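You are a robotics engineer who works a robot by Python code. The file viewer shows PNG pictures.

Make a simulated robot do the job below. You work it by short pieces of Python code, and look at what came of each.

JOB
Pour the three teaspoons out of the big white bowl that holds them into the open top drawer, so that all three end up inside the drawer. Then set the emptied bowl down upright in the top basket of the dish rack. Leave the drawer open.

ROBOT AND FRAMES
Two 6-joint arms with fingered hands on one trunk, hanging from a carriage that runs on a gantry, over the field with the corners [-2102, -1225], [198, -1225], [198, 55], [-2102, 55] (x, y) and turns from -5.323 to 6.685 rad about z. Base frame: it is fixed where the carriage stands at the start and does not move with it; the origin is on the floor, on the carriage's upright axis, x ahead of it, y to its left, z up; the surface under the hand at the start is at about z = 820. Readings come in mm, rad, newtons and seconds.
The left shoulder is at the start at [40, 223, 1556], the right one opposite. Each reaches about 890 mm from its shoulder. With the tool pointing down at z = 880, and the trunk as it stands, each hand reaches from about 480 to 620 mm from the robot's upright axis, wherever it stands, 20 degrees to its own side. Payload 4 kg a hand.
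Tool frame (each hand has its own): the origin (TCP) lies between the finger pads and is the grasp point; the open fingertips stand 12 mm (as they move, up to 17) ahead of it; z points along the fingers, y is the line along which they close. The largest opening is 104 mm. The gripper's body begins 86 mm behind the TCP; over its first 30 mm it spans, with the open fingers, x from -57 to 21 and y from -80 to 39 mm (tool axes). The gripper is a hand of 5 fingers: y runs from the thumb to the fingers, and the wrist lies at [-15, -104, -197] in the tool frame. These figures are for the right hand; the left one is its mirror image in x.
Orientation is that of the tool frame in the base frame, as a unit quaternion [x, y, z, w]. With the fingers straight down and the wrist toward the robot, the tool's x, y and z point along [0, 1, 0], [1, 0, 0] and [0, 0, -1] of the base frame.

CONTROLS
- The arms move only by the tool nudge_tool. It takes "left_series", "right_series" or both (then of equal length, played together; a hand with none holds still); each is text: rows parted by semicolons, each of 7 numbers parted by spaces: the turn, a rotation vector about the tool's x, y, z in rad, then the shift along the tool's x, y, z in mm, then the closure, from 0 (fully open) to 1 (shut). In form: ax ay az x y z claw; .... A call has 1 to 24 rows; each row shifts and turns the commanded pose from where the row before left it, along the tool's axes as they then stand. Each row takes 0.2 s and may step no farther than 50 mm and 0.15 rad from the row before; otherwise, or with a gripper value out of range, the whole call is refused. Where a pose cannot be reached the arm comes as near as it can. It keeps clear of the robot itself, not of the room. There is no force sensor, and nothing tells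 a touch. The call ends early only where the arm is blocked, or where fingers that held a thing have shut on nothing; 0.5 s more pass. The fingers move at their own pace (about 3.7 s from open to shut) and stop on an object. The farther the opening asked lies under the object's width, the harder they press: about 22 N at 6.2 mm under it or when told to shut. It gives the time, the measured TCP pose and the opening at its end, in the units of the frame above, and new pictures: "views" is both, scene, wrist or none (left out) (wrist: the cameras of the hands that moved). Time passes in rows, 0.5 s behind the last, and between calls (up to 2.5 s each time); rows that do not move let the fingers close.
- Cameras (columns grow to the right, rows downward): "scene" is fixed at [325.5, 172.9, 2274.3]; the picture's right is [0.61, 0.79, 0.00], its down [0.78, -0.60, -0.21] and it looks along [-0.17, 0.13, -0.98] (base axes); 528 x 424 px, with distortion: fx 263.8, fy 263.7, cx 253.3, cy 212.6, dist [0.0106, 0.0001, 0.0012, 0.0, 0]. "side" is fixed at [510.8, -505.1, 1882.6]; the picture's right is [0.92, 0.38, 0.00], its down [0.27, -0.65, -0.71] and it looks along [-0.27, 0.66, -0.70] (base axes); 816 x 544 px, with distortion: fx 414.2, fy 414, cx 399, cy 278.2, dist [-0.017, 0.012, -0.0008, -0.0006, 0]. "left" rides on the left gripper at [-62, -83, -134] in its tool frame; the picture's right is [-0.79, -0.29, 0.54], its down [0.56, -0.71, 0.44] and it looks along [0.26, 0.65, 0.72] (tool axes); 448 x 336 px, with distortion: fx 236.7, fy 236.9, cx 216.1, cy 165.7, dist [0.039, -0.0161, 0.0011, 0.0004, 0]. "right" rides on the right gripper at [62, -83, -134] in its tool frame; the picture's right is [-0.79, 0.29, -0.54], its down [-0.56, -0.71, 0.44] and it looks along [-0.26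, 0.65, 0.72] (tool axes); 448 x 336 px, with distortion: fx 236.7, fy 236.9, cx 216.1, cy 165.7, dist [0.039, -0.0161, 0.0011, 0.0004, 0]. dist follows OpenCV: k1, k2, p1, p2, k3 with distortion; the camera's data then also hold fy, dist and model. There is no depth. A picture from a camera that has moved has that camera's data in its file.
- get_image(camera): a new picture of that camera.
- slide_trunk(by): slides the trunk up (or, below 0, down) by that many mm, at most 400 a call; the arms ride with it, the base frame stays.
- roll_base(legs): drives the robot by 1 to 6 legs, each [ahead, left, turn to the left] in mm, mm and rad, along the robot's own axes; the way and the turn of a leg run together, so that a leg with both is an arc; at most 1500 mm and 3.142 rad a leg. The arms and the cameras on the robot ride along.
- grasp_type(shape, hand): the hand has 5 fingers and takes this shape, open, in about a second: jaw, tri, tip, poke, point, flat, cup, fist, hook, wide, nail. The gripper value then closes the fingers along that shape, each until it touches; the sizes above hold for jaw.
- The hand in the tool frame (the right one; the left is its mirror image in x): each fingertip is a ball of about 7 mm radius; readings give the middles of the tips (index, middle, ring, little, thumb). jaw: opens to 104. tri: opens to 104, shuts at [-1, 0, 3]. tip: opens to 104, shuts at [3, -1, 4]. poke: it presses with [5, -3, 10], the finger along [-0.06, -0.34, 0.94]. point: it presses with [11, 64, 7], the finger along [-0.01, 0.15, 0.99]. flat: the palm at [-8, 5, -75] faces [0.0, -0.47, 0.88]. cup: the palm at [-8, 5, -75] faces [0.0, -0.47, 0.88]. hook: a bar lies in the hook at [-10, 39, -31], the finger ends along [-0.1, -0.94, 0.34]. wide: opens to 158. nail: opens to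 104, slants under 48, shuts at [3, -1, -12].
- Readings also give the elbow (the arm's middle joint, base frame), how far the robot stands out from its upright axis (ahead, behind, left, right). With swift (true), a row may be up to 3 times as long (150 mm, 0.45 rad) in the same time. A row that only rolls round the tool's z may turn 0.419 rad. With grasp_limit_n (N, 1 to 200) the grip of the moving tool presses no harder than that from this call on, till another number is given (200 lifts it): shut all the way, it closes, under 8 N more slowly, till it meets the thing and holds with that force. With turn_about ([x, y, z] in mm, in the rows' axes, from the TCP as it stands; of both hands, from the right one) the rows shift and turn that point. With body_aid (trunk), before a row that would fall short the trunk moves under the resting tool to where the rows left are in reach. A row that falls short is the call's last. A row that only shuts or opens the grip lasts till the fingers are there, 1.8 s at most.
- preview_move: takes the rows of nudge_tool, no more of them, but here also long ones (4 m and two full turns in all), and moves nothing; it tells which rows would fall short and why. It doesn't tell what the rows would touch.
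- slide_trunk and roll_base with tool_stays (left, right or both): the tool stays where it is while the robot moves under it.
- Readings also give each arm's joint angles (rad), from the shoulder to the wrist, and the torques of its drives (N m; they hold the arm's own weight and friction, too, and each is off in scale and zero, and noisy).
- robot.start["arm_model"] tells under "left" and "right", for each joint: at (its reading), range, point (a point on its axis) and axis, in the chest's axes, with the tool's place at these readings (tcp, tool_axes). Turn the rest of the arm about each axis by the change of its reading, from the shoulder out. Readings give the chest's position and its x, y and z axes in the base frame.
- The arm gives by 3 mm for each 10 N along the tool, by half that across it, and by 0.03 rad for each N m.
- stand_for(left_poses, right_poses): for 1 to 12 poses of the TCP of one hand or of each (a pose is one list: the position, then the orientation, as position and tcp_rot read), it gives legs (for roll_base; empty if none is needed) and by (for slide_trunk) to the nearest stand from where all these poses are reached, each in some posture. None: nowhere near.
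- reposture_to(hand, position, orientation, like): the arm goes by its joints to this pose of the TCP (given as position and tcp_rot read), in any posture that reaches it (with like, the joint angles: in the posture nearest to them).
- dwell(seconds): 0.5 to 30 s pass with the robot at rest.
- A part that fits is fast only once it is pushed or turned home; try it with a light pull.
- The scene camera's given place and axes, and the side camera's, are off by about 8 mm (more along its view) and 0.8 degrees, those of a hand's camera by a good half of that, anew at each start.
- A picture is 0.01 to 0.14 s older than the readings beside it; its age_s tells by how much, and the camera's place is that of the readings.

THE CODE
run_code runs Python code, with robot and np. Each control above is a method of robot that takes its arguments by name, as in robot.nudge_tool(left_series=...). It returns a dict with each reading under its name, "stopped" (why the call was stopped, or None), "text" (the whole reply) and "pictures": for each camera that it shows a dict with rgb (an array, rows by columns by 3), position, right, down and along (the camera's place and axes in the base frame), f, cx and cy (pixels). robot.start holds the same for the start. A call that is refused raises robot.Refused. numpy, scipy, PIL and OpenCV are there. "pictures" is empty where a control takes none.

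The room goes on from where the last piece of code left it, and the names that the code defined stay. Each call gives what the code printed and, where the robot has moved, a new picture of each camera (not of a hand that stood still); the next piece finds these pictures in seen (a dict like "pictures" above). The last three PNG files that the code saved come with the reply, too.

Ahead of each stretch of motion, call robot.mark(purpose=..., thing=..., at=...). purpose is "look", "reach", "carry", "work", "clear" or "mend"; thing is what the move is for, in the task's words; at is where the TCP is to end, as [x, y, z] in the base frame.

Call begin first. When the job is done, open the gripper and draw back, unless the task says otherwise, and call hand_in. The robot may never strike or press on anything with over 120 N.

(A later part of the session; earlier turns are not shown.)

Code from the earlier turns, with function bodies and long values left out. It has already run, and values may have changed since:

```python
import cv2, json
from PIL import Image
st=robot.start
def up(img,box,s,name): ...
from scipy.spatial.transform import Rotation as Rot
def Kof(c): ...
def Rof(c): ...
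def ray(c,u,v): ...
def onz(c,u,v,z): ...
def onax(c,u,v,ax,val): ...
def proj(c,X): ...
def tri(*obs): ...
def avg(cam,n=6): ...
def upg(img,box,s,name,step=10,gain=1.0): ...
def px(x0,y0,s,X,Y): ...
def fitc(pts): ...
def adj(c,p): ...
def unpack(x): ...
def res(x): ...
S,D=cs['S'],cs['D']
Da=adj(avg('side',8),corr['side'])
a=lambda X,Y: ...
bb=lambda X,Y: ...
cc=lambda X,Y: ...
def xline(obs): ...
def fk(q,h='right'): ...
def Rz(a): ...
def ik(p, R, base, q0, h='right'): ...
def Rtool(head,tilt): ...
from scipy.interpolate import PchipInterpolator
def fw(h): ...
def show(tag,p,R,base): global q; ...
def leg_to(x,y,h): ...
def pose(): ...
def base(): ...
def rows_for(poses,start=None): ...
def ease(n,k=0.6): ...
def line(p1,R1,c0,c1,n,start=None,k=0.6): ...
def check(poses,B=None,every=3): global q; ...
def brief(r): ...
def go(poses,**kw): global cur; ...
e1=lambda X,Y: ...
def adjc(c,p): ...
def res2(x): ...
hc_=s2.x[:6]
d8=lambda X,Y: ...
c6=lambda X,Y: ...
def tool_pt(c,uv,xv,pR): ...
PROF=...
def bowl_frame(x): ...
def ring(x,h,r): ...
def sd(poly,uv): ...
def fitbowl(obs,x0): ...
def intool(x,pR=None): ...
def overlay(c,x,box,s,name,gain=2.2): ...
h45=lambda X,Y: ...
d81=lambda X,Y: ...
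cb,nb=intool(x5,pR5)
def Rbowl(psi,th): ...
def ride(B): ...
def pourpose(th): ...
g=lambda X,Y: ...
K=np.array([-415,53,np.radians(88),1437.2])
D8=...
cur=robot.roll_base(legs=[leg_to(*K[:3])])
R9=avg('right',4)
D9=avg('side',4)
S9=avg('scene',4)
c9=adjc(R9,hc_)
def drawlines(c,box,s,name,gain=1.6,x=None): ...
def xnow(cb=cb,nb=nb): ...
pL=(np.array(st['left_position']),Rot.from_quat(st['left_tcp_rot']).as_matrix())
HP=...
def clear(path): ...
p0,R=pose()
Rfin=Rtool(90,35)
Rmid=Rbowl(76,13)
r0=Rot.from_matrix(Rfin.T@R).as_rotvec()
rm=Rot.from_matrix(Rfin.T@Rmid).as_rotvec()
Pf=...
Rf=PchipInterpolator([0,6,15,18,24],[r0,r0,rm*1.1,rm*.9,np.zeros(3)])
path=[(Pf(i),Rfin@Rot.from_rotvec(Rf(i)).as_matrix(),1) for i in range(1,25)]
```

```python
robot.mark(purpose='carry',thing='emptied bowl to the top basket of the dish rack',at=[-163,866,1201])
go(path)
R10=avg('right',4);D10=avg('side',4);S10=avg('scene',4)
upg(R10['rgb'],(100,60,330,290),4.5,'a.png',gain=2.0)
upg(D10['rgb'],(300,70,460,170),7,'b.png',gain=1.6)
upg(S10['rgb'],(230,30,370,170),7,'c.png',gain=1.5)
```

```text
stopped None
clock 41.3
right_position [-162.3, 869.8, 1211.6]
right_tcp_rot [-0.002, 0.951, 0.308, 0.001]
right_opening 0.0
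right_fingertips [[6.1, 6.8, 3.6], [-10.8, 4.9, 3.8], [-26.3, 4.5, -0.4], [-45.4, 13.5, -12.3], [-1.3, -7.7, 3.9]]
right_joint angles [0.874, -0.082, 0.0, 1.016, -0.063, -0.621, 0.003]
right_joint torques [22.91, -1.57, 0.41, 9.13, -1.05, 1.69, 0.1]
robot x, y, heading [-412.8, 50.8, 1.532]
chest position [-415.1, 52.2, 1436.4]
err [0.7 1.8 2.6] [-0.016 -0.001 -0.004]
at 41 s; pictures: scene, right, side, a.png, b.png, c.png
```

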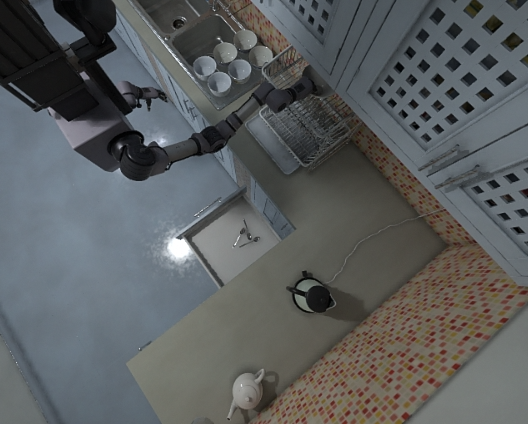

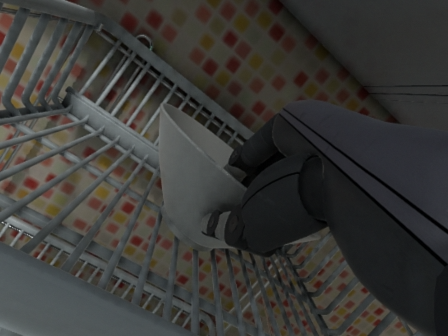

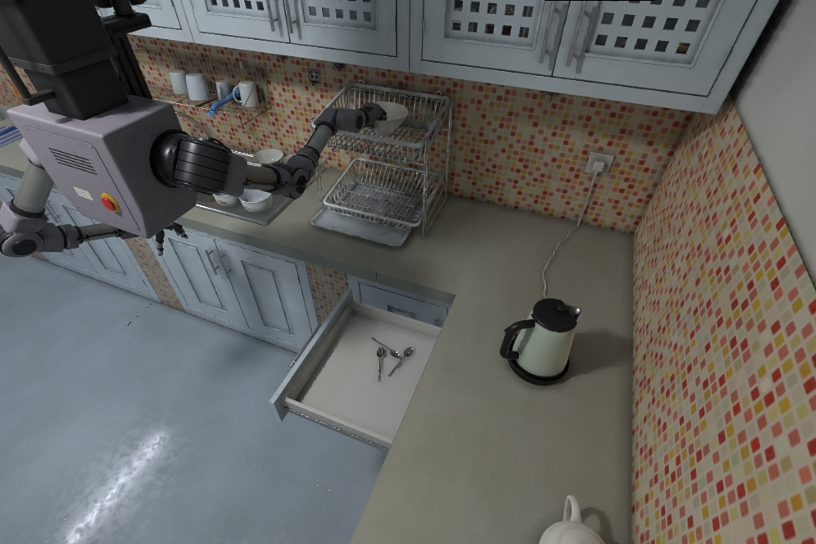

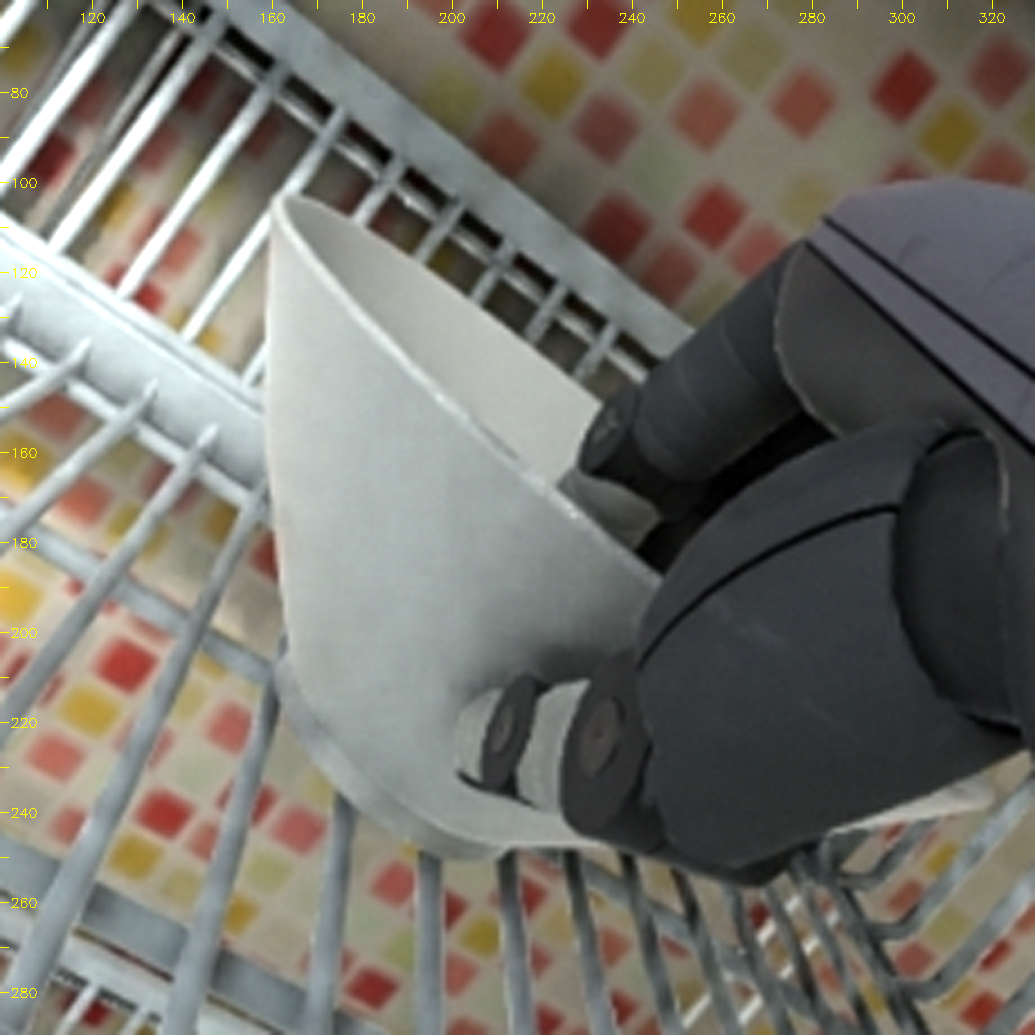

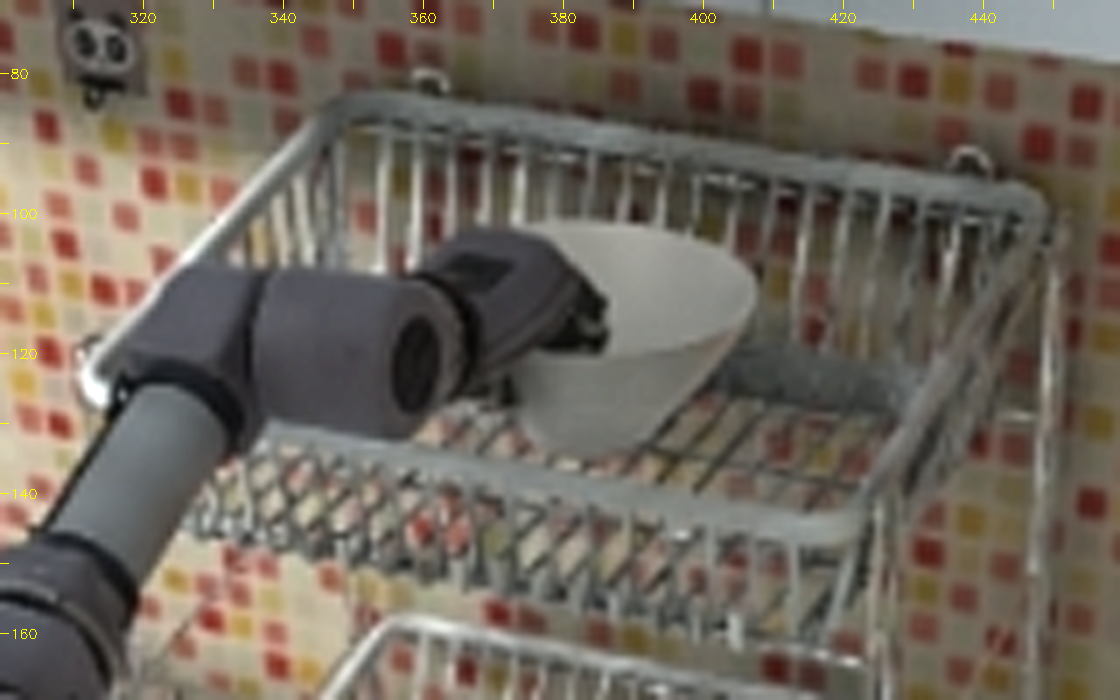

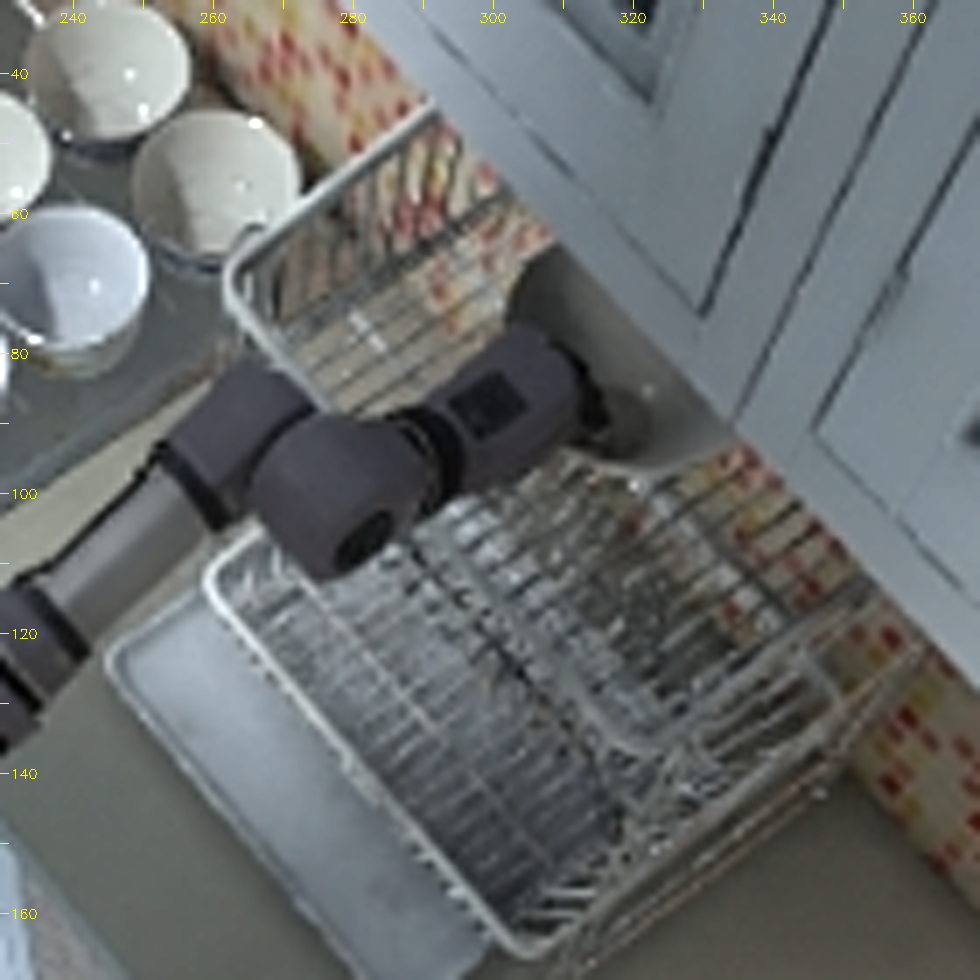

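```python
c10=adjc(R10,hc_);d7=lambda X,Y:px(300,70,7,X,Y)
obs10=[(c10,'body',[h45(*p) for p in [(271,220),(267,320),(266,420),(275,530),(287,630),(290,194),(370,230),(500,322),(590,396),(530,846),(600,846),(880,823),(970,808)]],1),
 (c10,'rim',[h45(*p) for p in [(335,295),(440,404),(575,519),(650,581)]],1),(c10,'foot',[h45(*p) for p in [(277,685),(325,778),(400,838),(480,860)]],1),
 (D,'rim',[d7(*p) for p in [(590,220),(690,237),(757,295),(700,345)]],1)]
x10=fitbowl(obs10,[-147,938,1240,-0.04,0.04]);print(intool(x10))
overlay(c10,x10,(100,60,330,290),4,'a.png')
drawlines(c10,(0,0,448,336),2.5,'b.png',x=x10)
print(ring(x10,0,35)[:,2].min(),ring(x10,0,35)[:,2].max())
```

```text
rim centre [-145.6  940.7 1238. ] axis [0.031 0.028 0.999] tilt 2.4 foot low 1153.0 rms 0.57
(array([-17.016,  72.833,  20.178]), array([-0.034,  0.608, -0.793]))
1153.111322991542 1156.0428953291544
at 41 s; pictures: a.png, b.png
```

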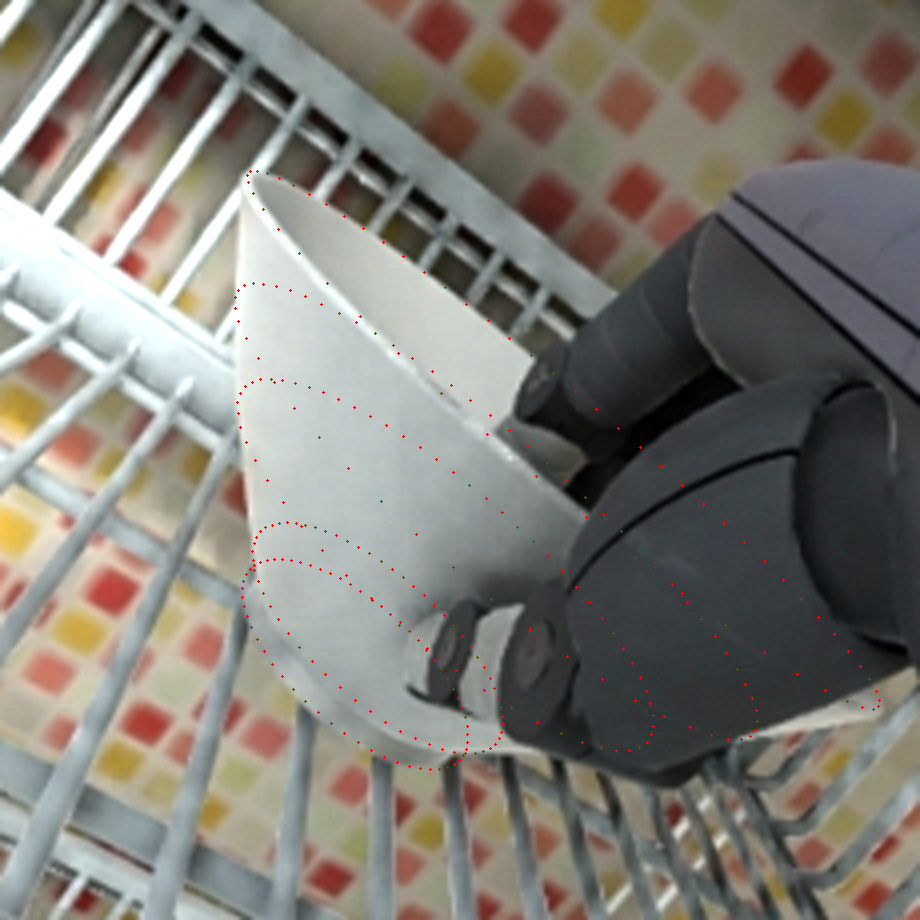

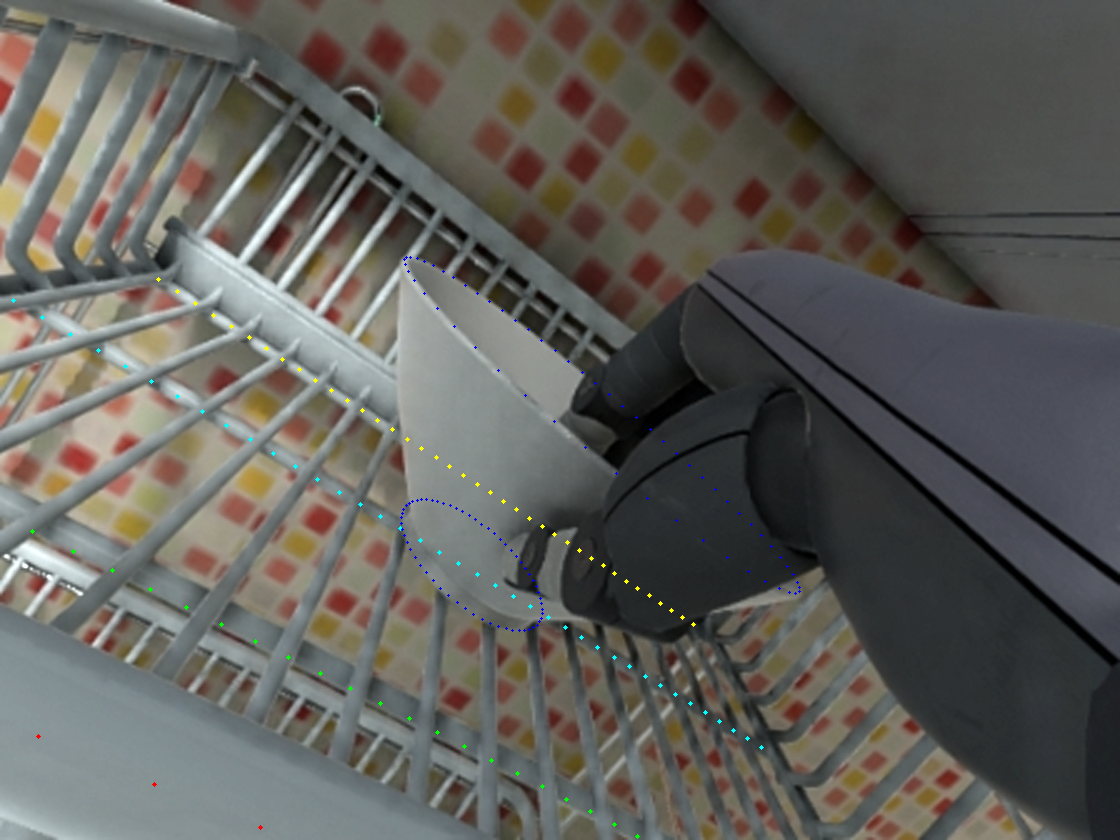

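```python
p0,R=pose()
rows=rows_for(line(p0+[0,-1.5,-4],R,1,1,2,k=0))+'; 0 0 0 0 0 0 0.72'
robot.mark(purpose='clear',thing='emptied bowl in the top basket',at=[-163,620,1310])
cur=robot.nudge_tool(right_series=rows);brief(cur)
R11=avg('right',4);D11=avg('side',4)
upg(R11['rgb'],(100,60,330,290),4.5,'a.png',gain=2.0)
upg(D11['rgb'],(300,70,460,170),7,'b.png',gain=1.6)
```

```text
stopped None
clock 43.6
right_position [-161.9, 867.6, 1207.0]
right_tcp_rot [-0.001, 0.953, 0.302, 0.001]
right_opening 28.5
right_fingertips [[6.5, 22.7, 3.9], [-10.0, 22.0, 4.3], [-28.5, 22.1, -0.5], [-47.5, 24.1, -11.4], [-0.2, -22.8, 2.9]]
right_joint angles [0.871, -0.08, 0.0, 1.019, -0.059, -0.632, 0.003]
right_joint torques [21.85, -1.68, 0.3, 8.44, -1.13, 1.3, 0.05]
robot x, y, heading [-412.8, 50.8, 1.532]
chest position [-415.2, 52.2, 1436.5]
at 44 s; pictures: scene, right, side, a.png, b.png
```

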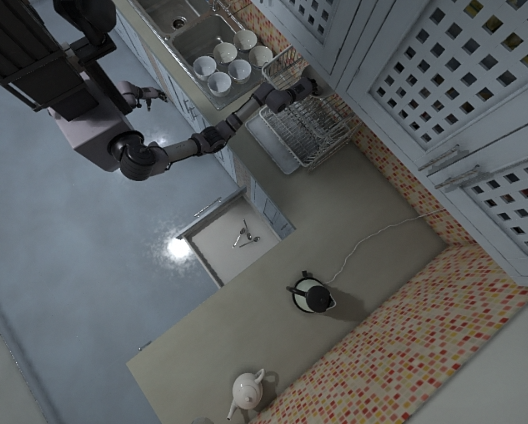

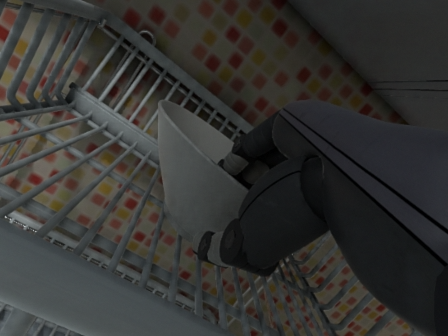

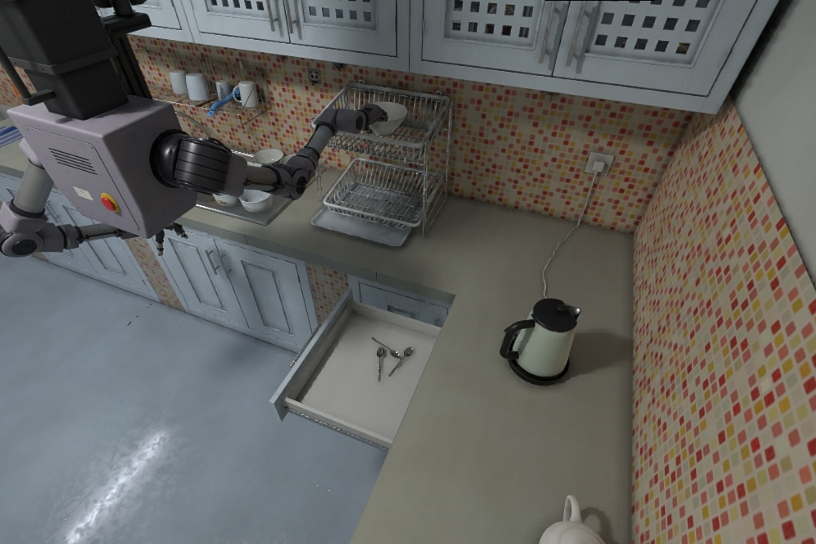

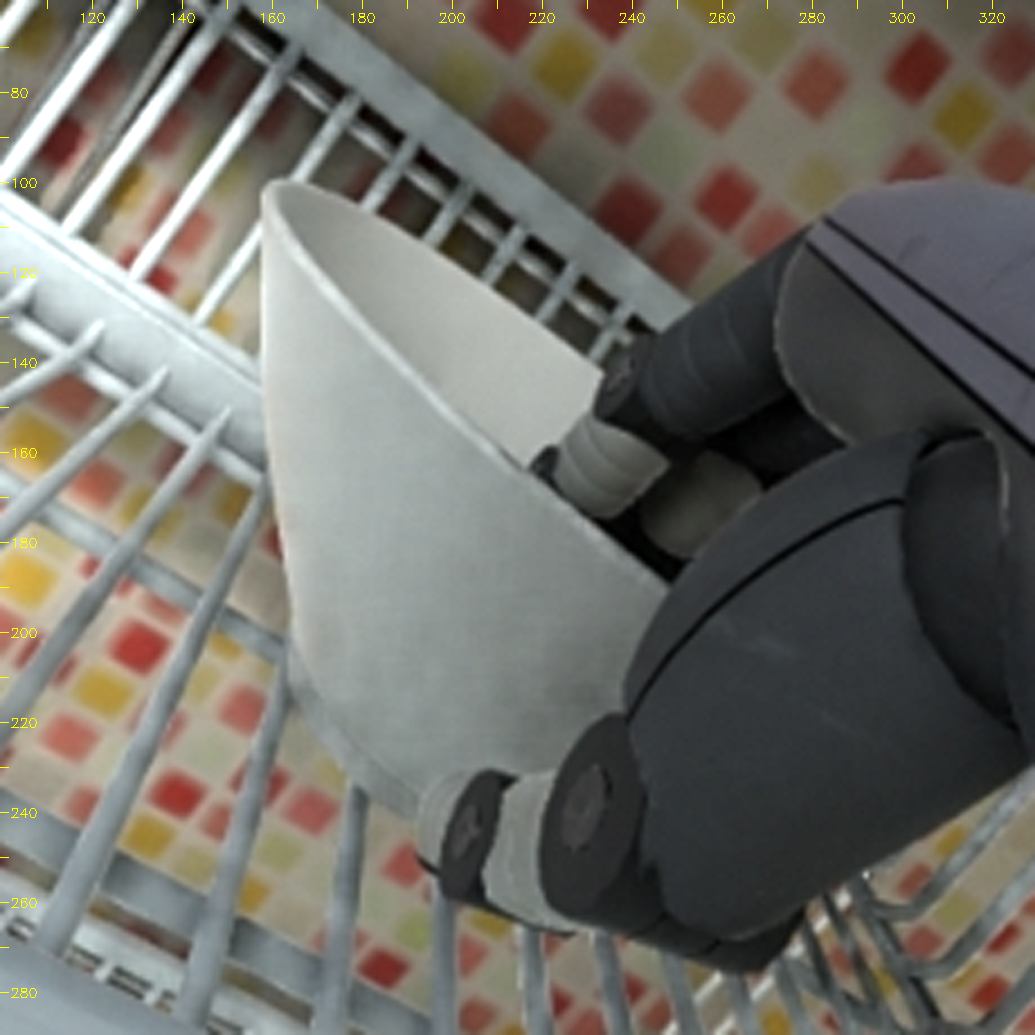

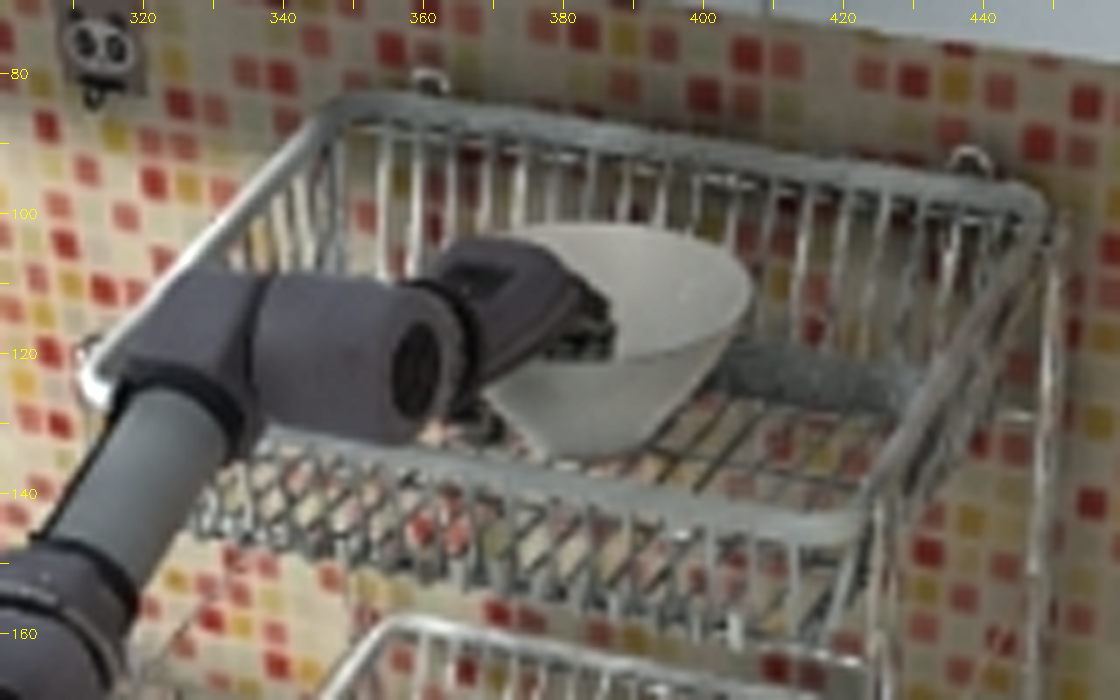

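```python
p0,R=pose();u=np.array([0,-np.sin(np.radians(31)),np.cos(np.radians(31))])
Pf=PchipInterpolator([0,1,3,6,9,13,16,18],[p0,p0+6*u,p0+27*u,p0+70*u,[-162,780,1300],[-162,690,1308],[-162,637,1308],[-162,625,1308]])
path=[(Pf(i),R,float(np.interp(i,[0,6,18],[.72,.72,0.05]))) for i in range(1,19)]
path[-1]=(path[-1][0],R,0.0)
for p,_,c in path[:10]:
    W=HP@R.T+p;seg=np.vstack([np.linspace(W[j],W[j+1],8) for j in range(9)])
    print(p.round(),(np.hypot(seg[:,1]-760,seg[:,2]-1217).min()-10).round(),W[10].round(),W[12].round())
check(path,every=6)
pv=robot.preview_move(right_series=rows_for(path))['text'];print(pv)
if 'every row' in pv:
    go(path)
    R12=avg('right',4);D12=avg('side',4);S12=avg('scene',4)
    upg(R12['rgb'],(0,0,448,336),2.5,'a.png',step=20,gain=1.6)
    upg(D12['rgb'],(250,60,480,460),2.7,'b.png',step=20,gain=1.4)
    Image.fromarray(np.clip(np.abs(D12['rgb'].astype(float)-Da['rgb'])*3,0,255).astype(np.uint8)).save('c.png')
```

```text
[-162.  865. 1212.] 19.0 [-177.  847. 1305.] [-147.  680. 1356.]
[-162.  860. 1220.] 18.0 [-177.  842. 1313.] [-147.  675. 1364.]
[-162.  854. 1230.] 17.0 [-177.  836. 1323.] [-147.  669. 1374.]
[-162.  848. 1242.] 19.0 [-177.  830. 1334.] [-147.  663. 1386.]
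[-162.  841. 1255.] 26.0 [-177.  823. 1347.] [-147.  656. 1399.]
[-162.  832. 1267.] 32.0 [-177.  814. 1360.] [-147.  647. 1411.]
[-162.  818. 1280.] 39.0 [-177.  800. 1373.] [-147.  633. 1424.]
[-162.  800. 1292.] 49.0 [-177.  782. 1385.] [-147.  615. 1436.]
[-162.  780. 1300.] 56.0 [-177.  762. 1393.] [-147.  595. 1444.]
[-162.  759. 1303.] 64.0 [-177.  741. 1396.] [-147.  574. 1447.]
0 [-162.  865. 1212.] [ 0.87 -0.08  1.04 -0.06 -0.65  0.01] 0.0 elb [-206.  364. 1238.] wr [-147.  666. 1313.]
6 [-162.  818. 1280.] [ 0.81 -0.1   1.39 -0.06 -0.95 -0.02] 0.0 elb [-212.  353. 1223.] wr [-147.  619. 1381.]
12 [-162.  690. 1308.] [ 0.6  -0.15  1.97 -0.08 -1.31 -0.08] 0.0 elb [-230.  300. 1172.] wr [-147.  491. 1409.]
17 [-162.  625. 1308.] [ 0.49 -0.19  2.21 -0.1  -1.44 -0.13] 0.0 elb [-245.  270. 1152.] wr [-147.  426. 1409.]
every row is in reach
right fingertips at the last pose, as now bent (base frame): [[-170.0, 645.0, 1317.0], [-153.0, 645.0, 1317.0], [-135.0, 643.0, 1320.0], [-115.0, 638.0, 1331.0], [-163.0, 608.0, 1292.0]]
stopped None
clock 47.7
right_position [-161.3, 626.2, 1306.5]
right_tcp_rot [-0.002, 0.953, 0.302, 0.0]
right_opening 91.2
right_fingertips [[9.9, 52.4, 4.2], [-10.8, 50.8, 4.4], [-29.4, 50.7, -0.1], [-53.5, 50.6, -16.2], [-0.6, -53.0, 3.3]]
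right_joint angles [0.485, -0.183, 0.0, 2.218, -0.093, -1.44, -0.131]
right_joint torques [13.79, -1.73, 0.16, 5.18, -0.41, 1.27, 0.14]
robot x, y, heading [-412.8, 50.8, 1.532]
chest position [-415.2, 52.2, 1436.5]
err [ 0.7  1.2 -1.5] [-0.     0.003 -0.001]
at 48 s; pictures: scene, right, side, a.png, b.png, c.png
```

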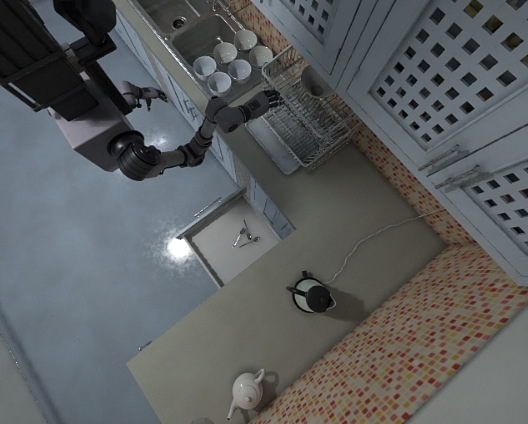

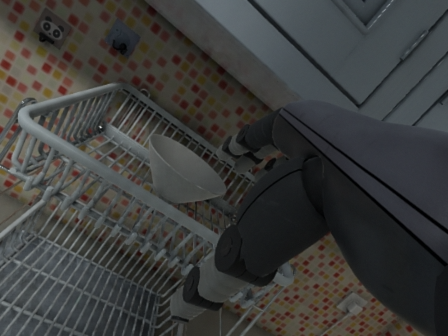

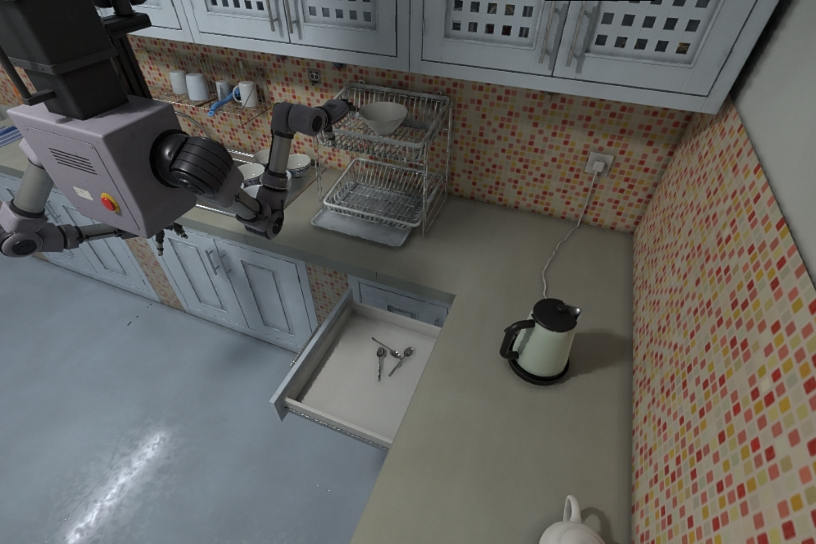

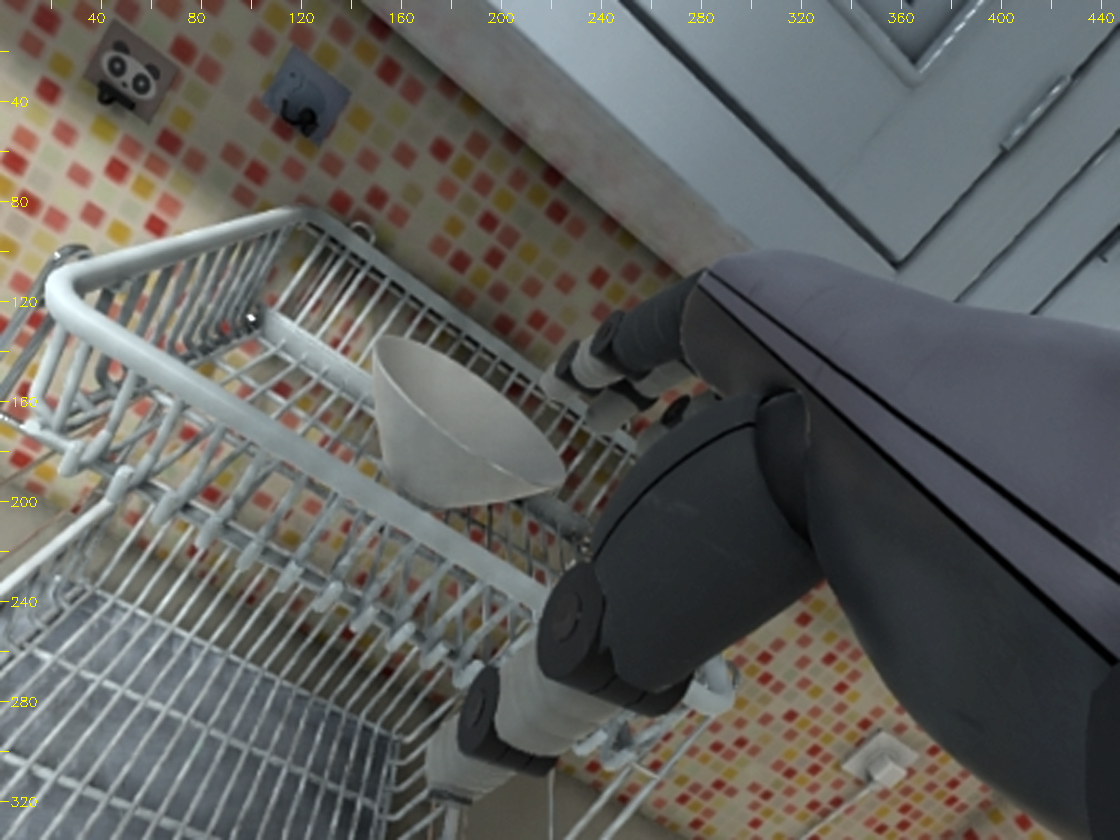

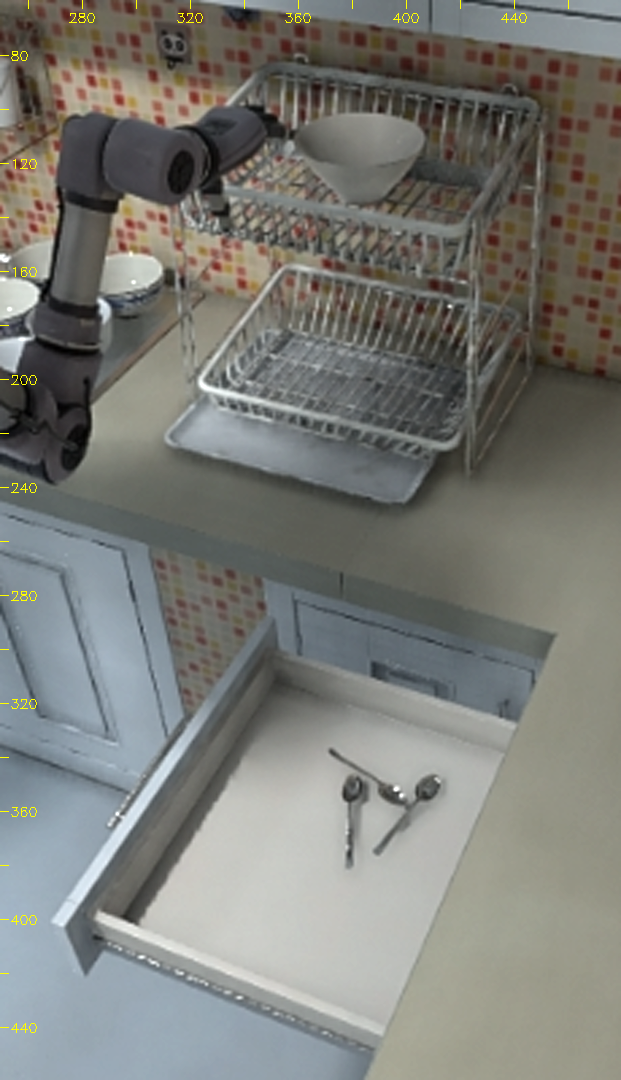

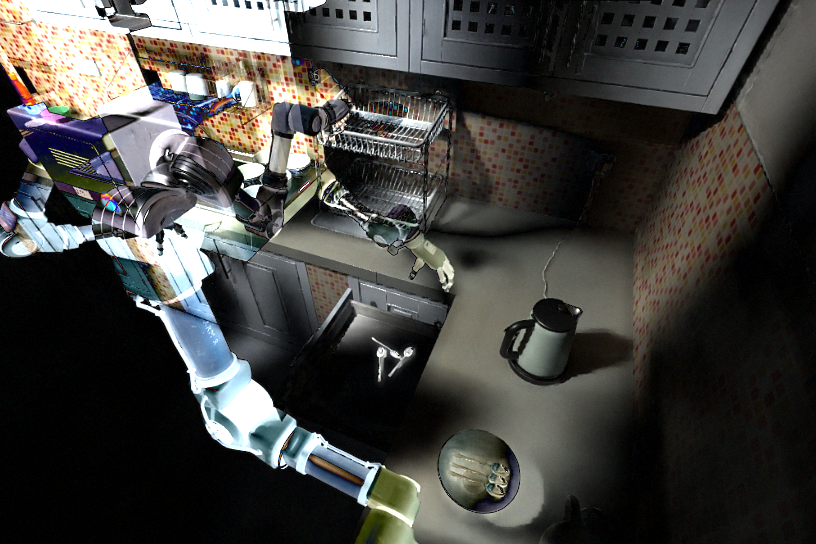

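Request:
hand_in()

```text
Handed in.
```

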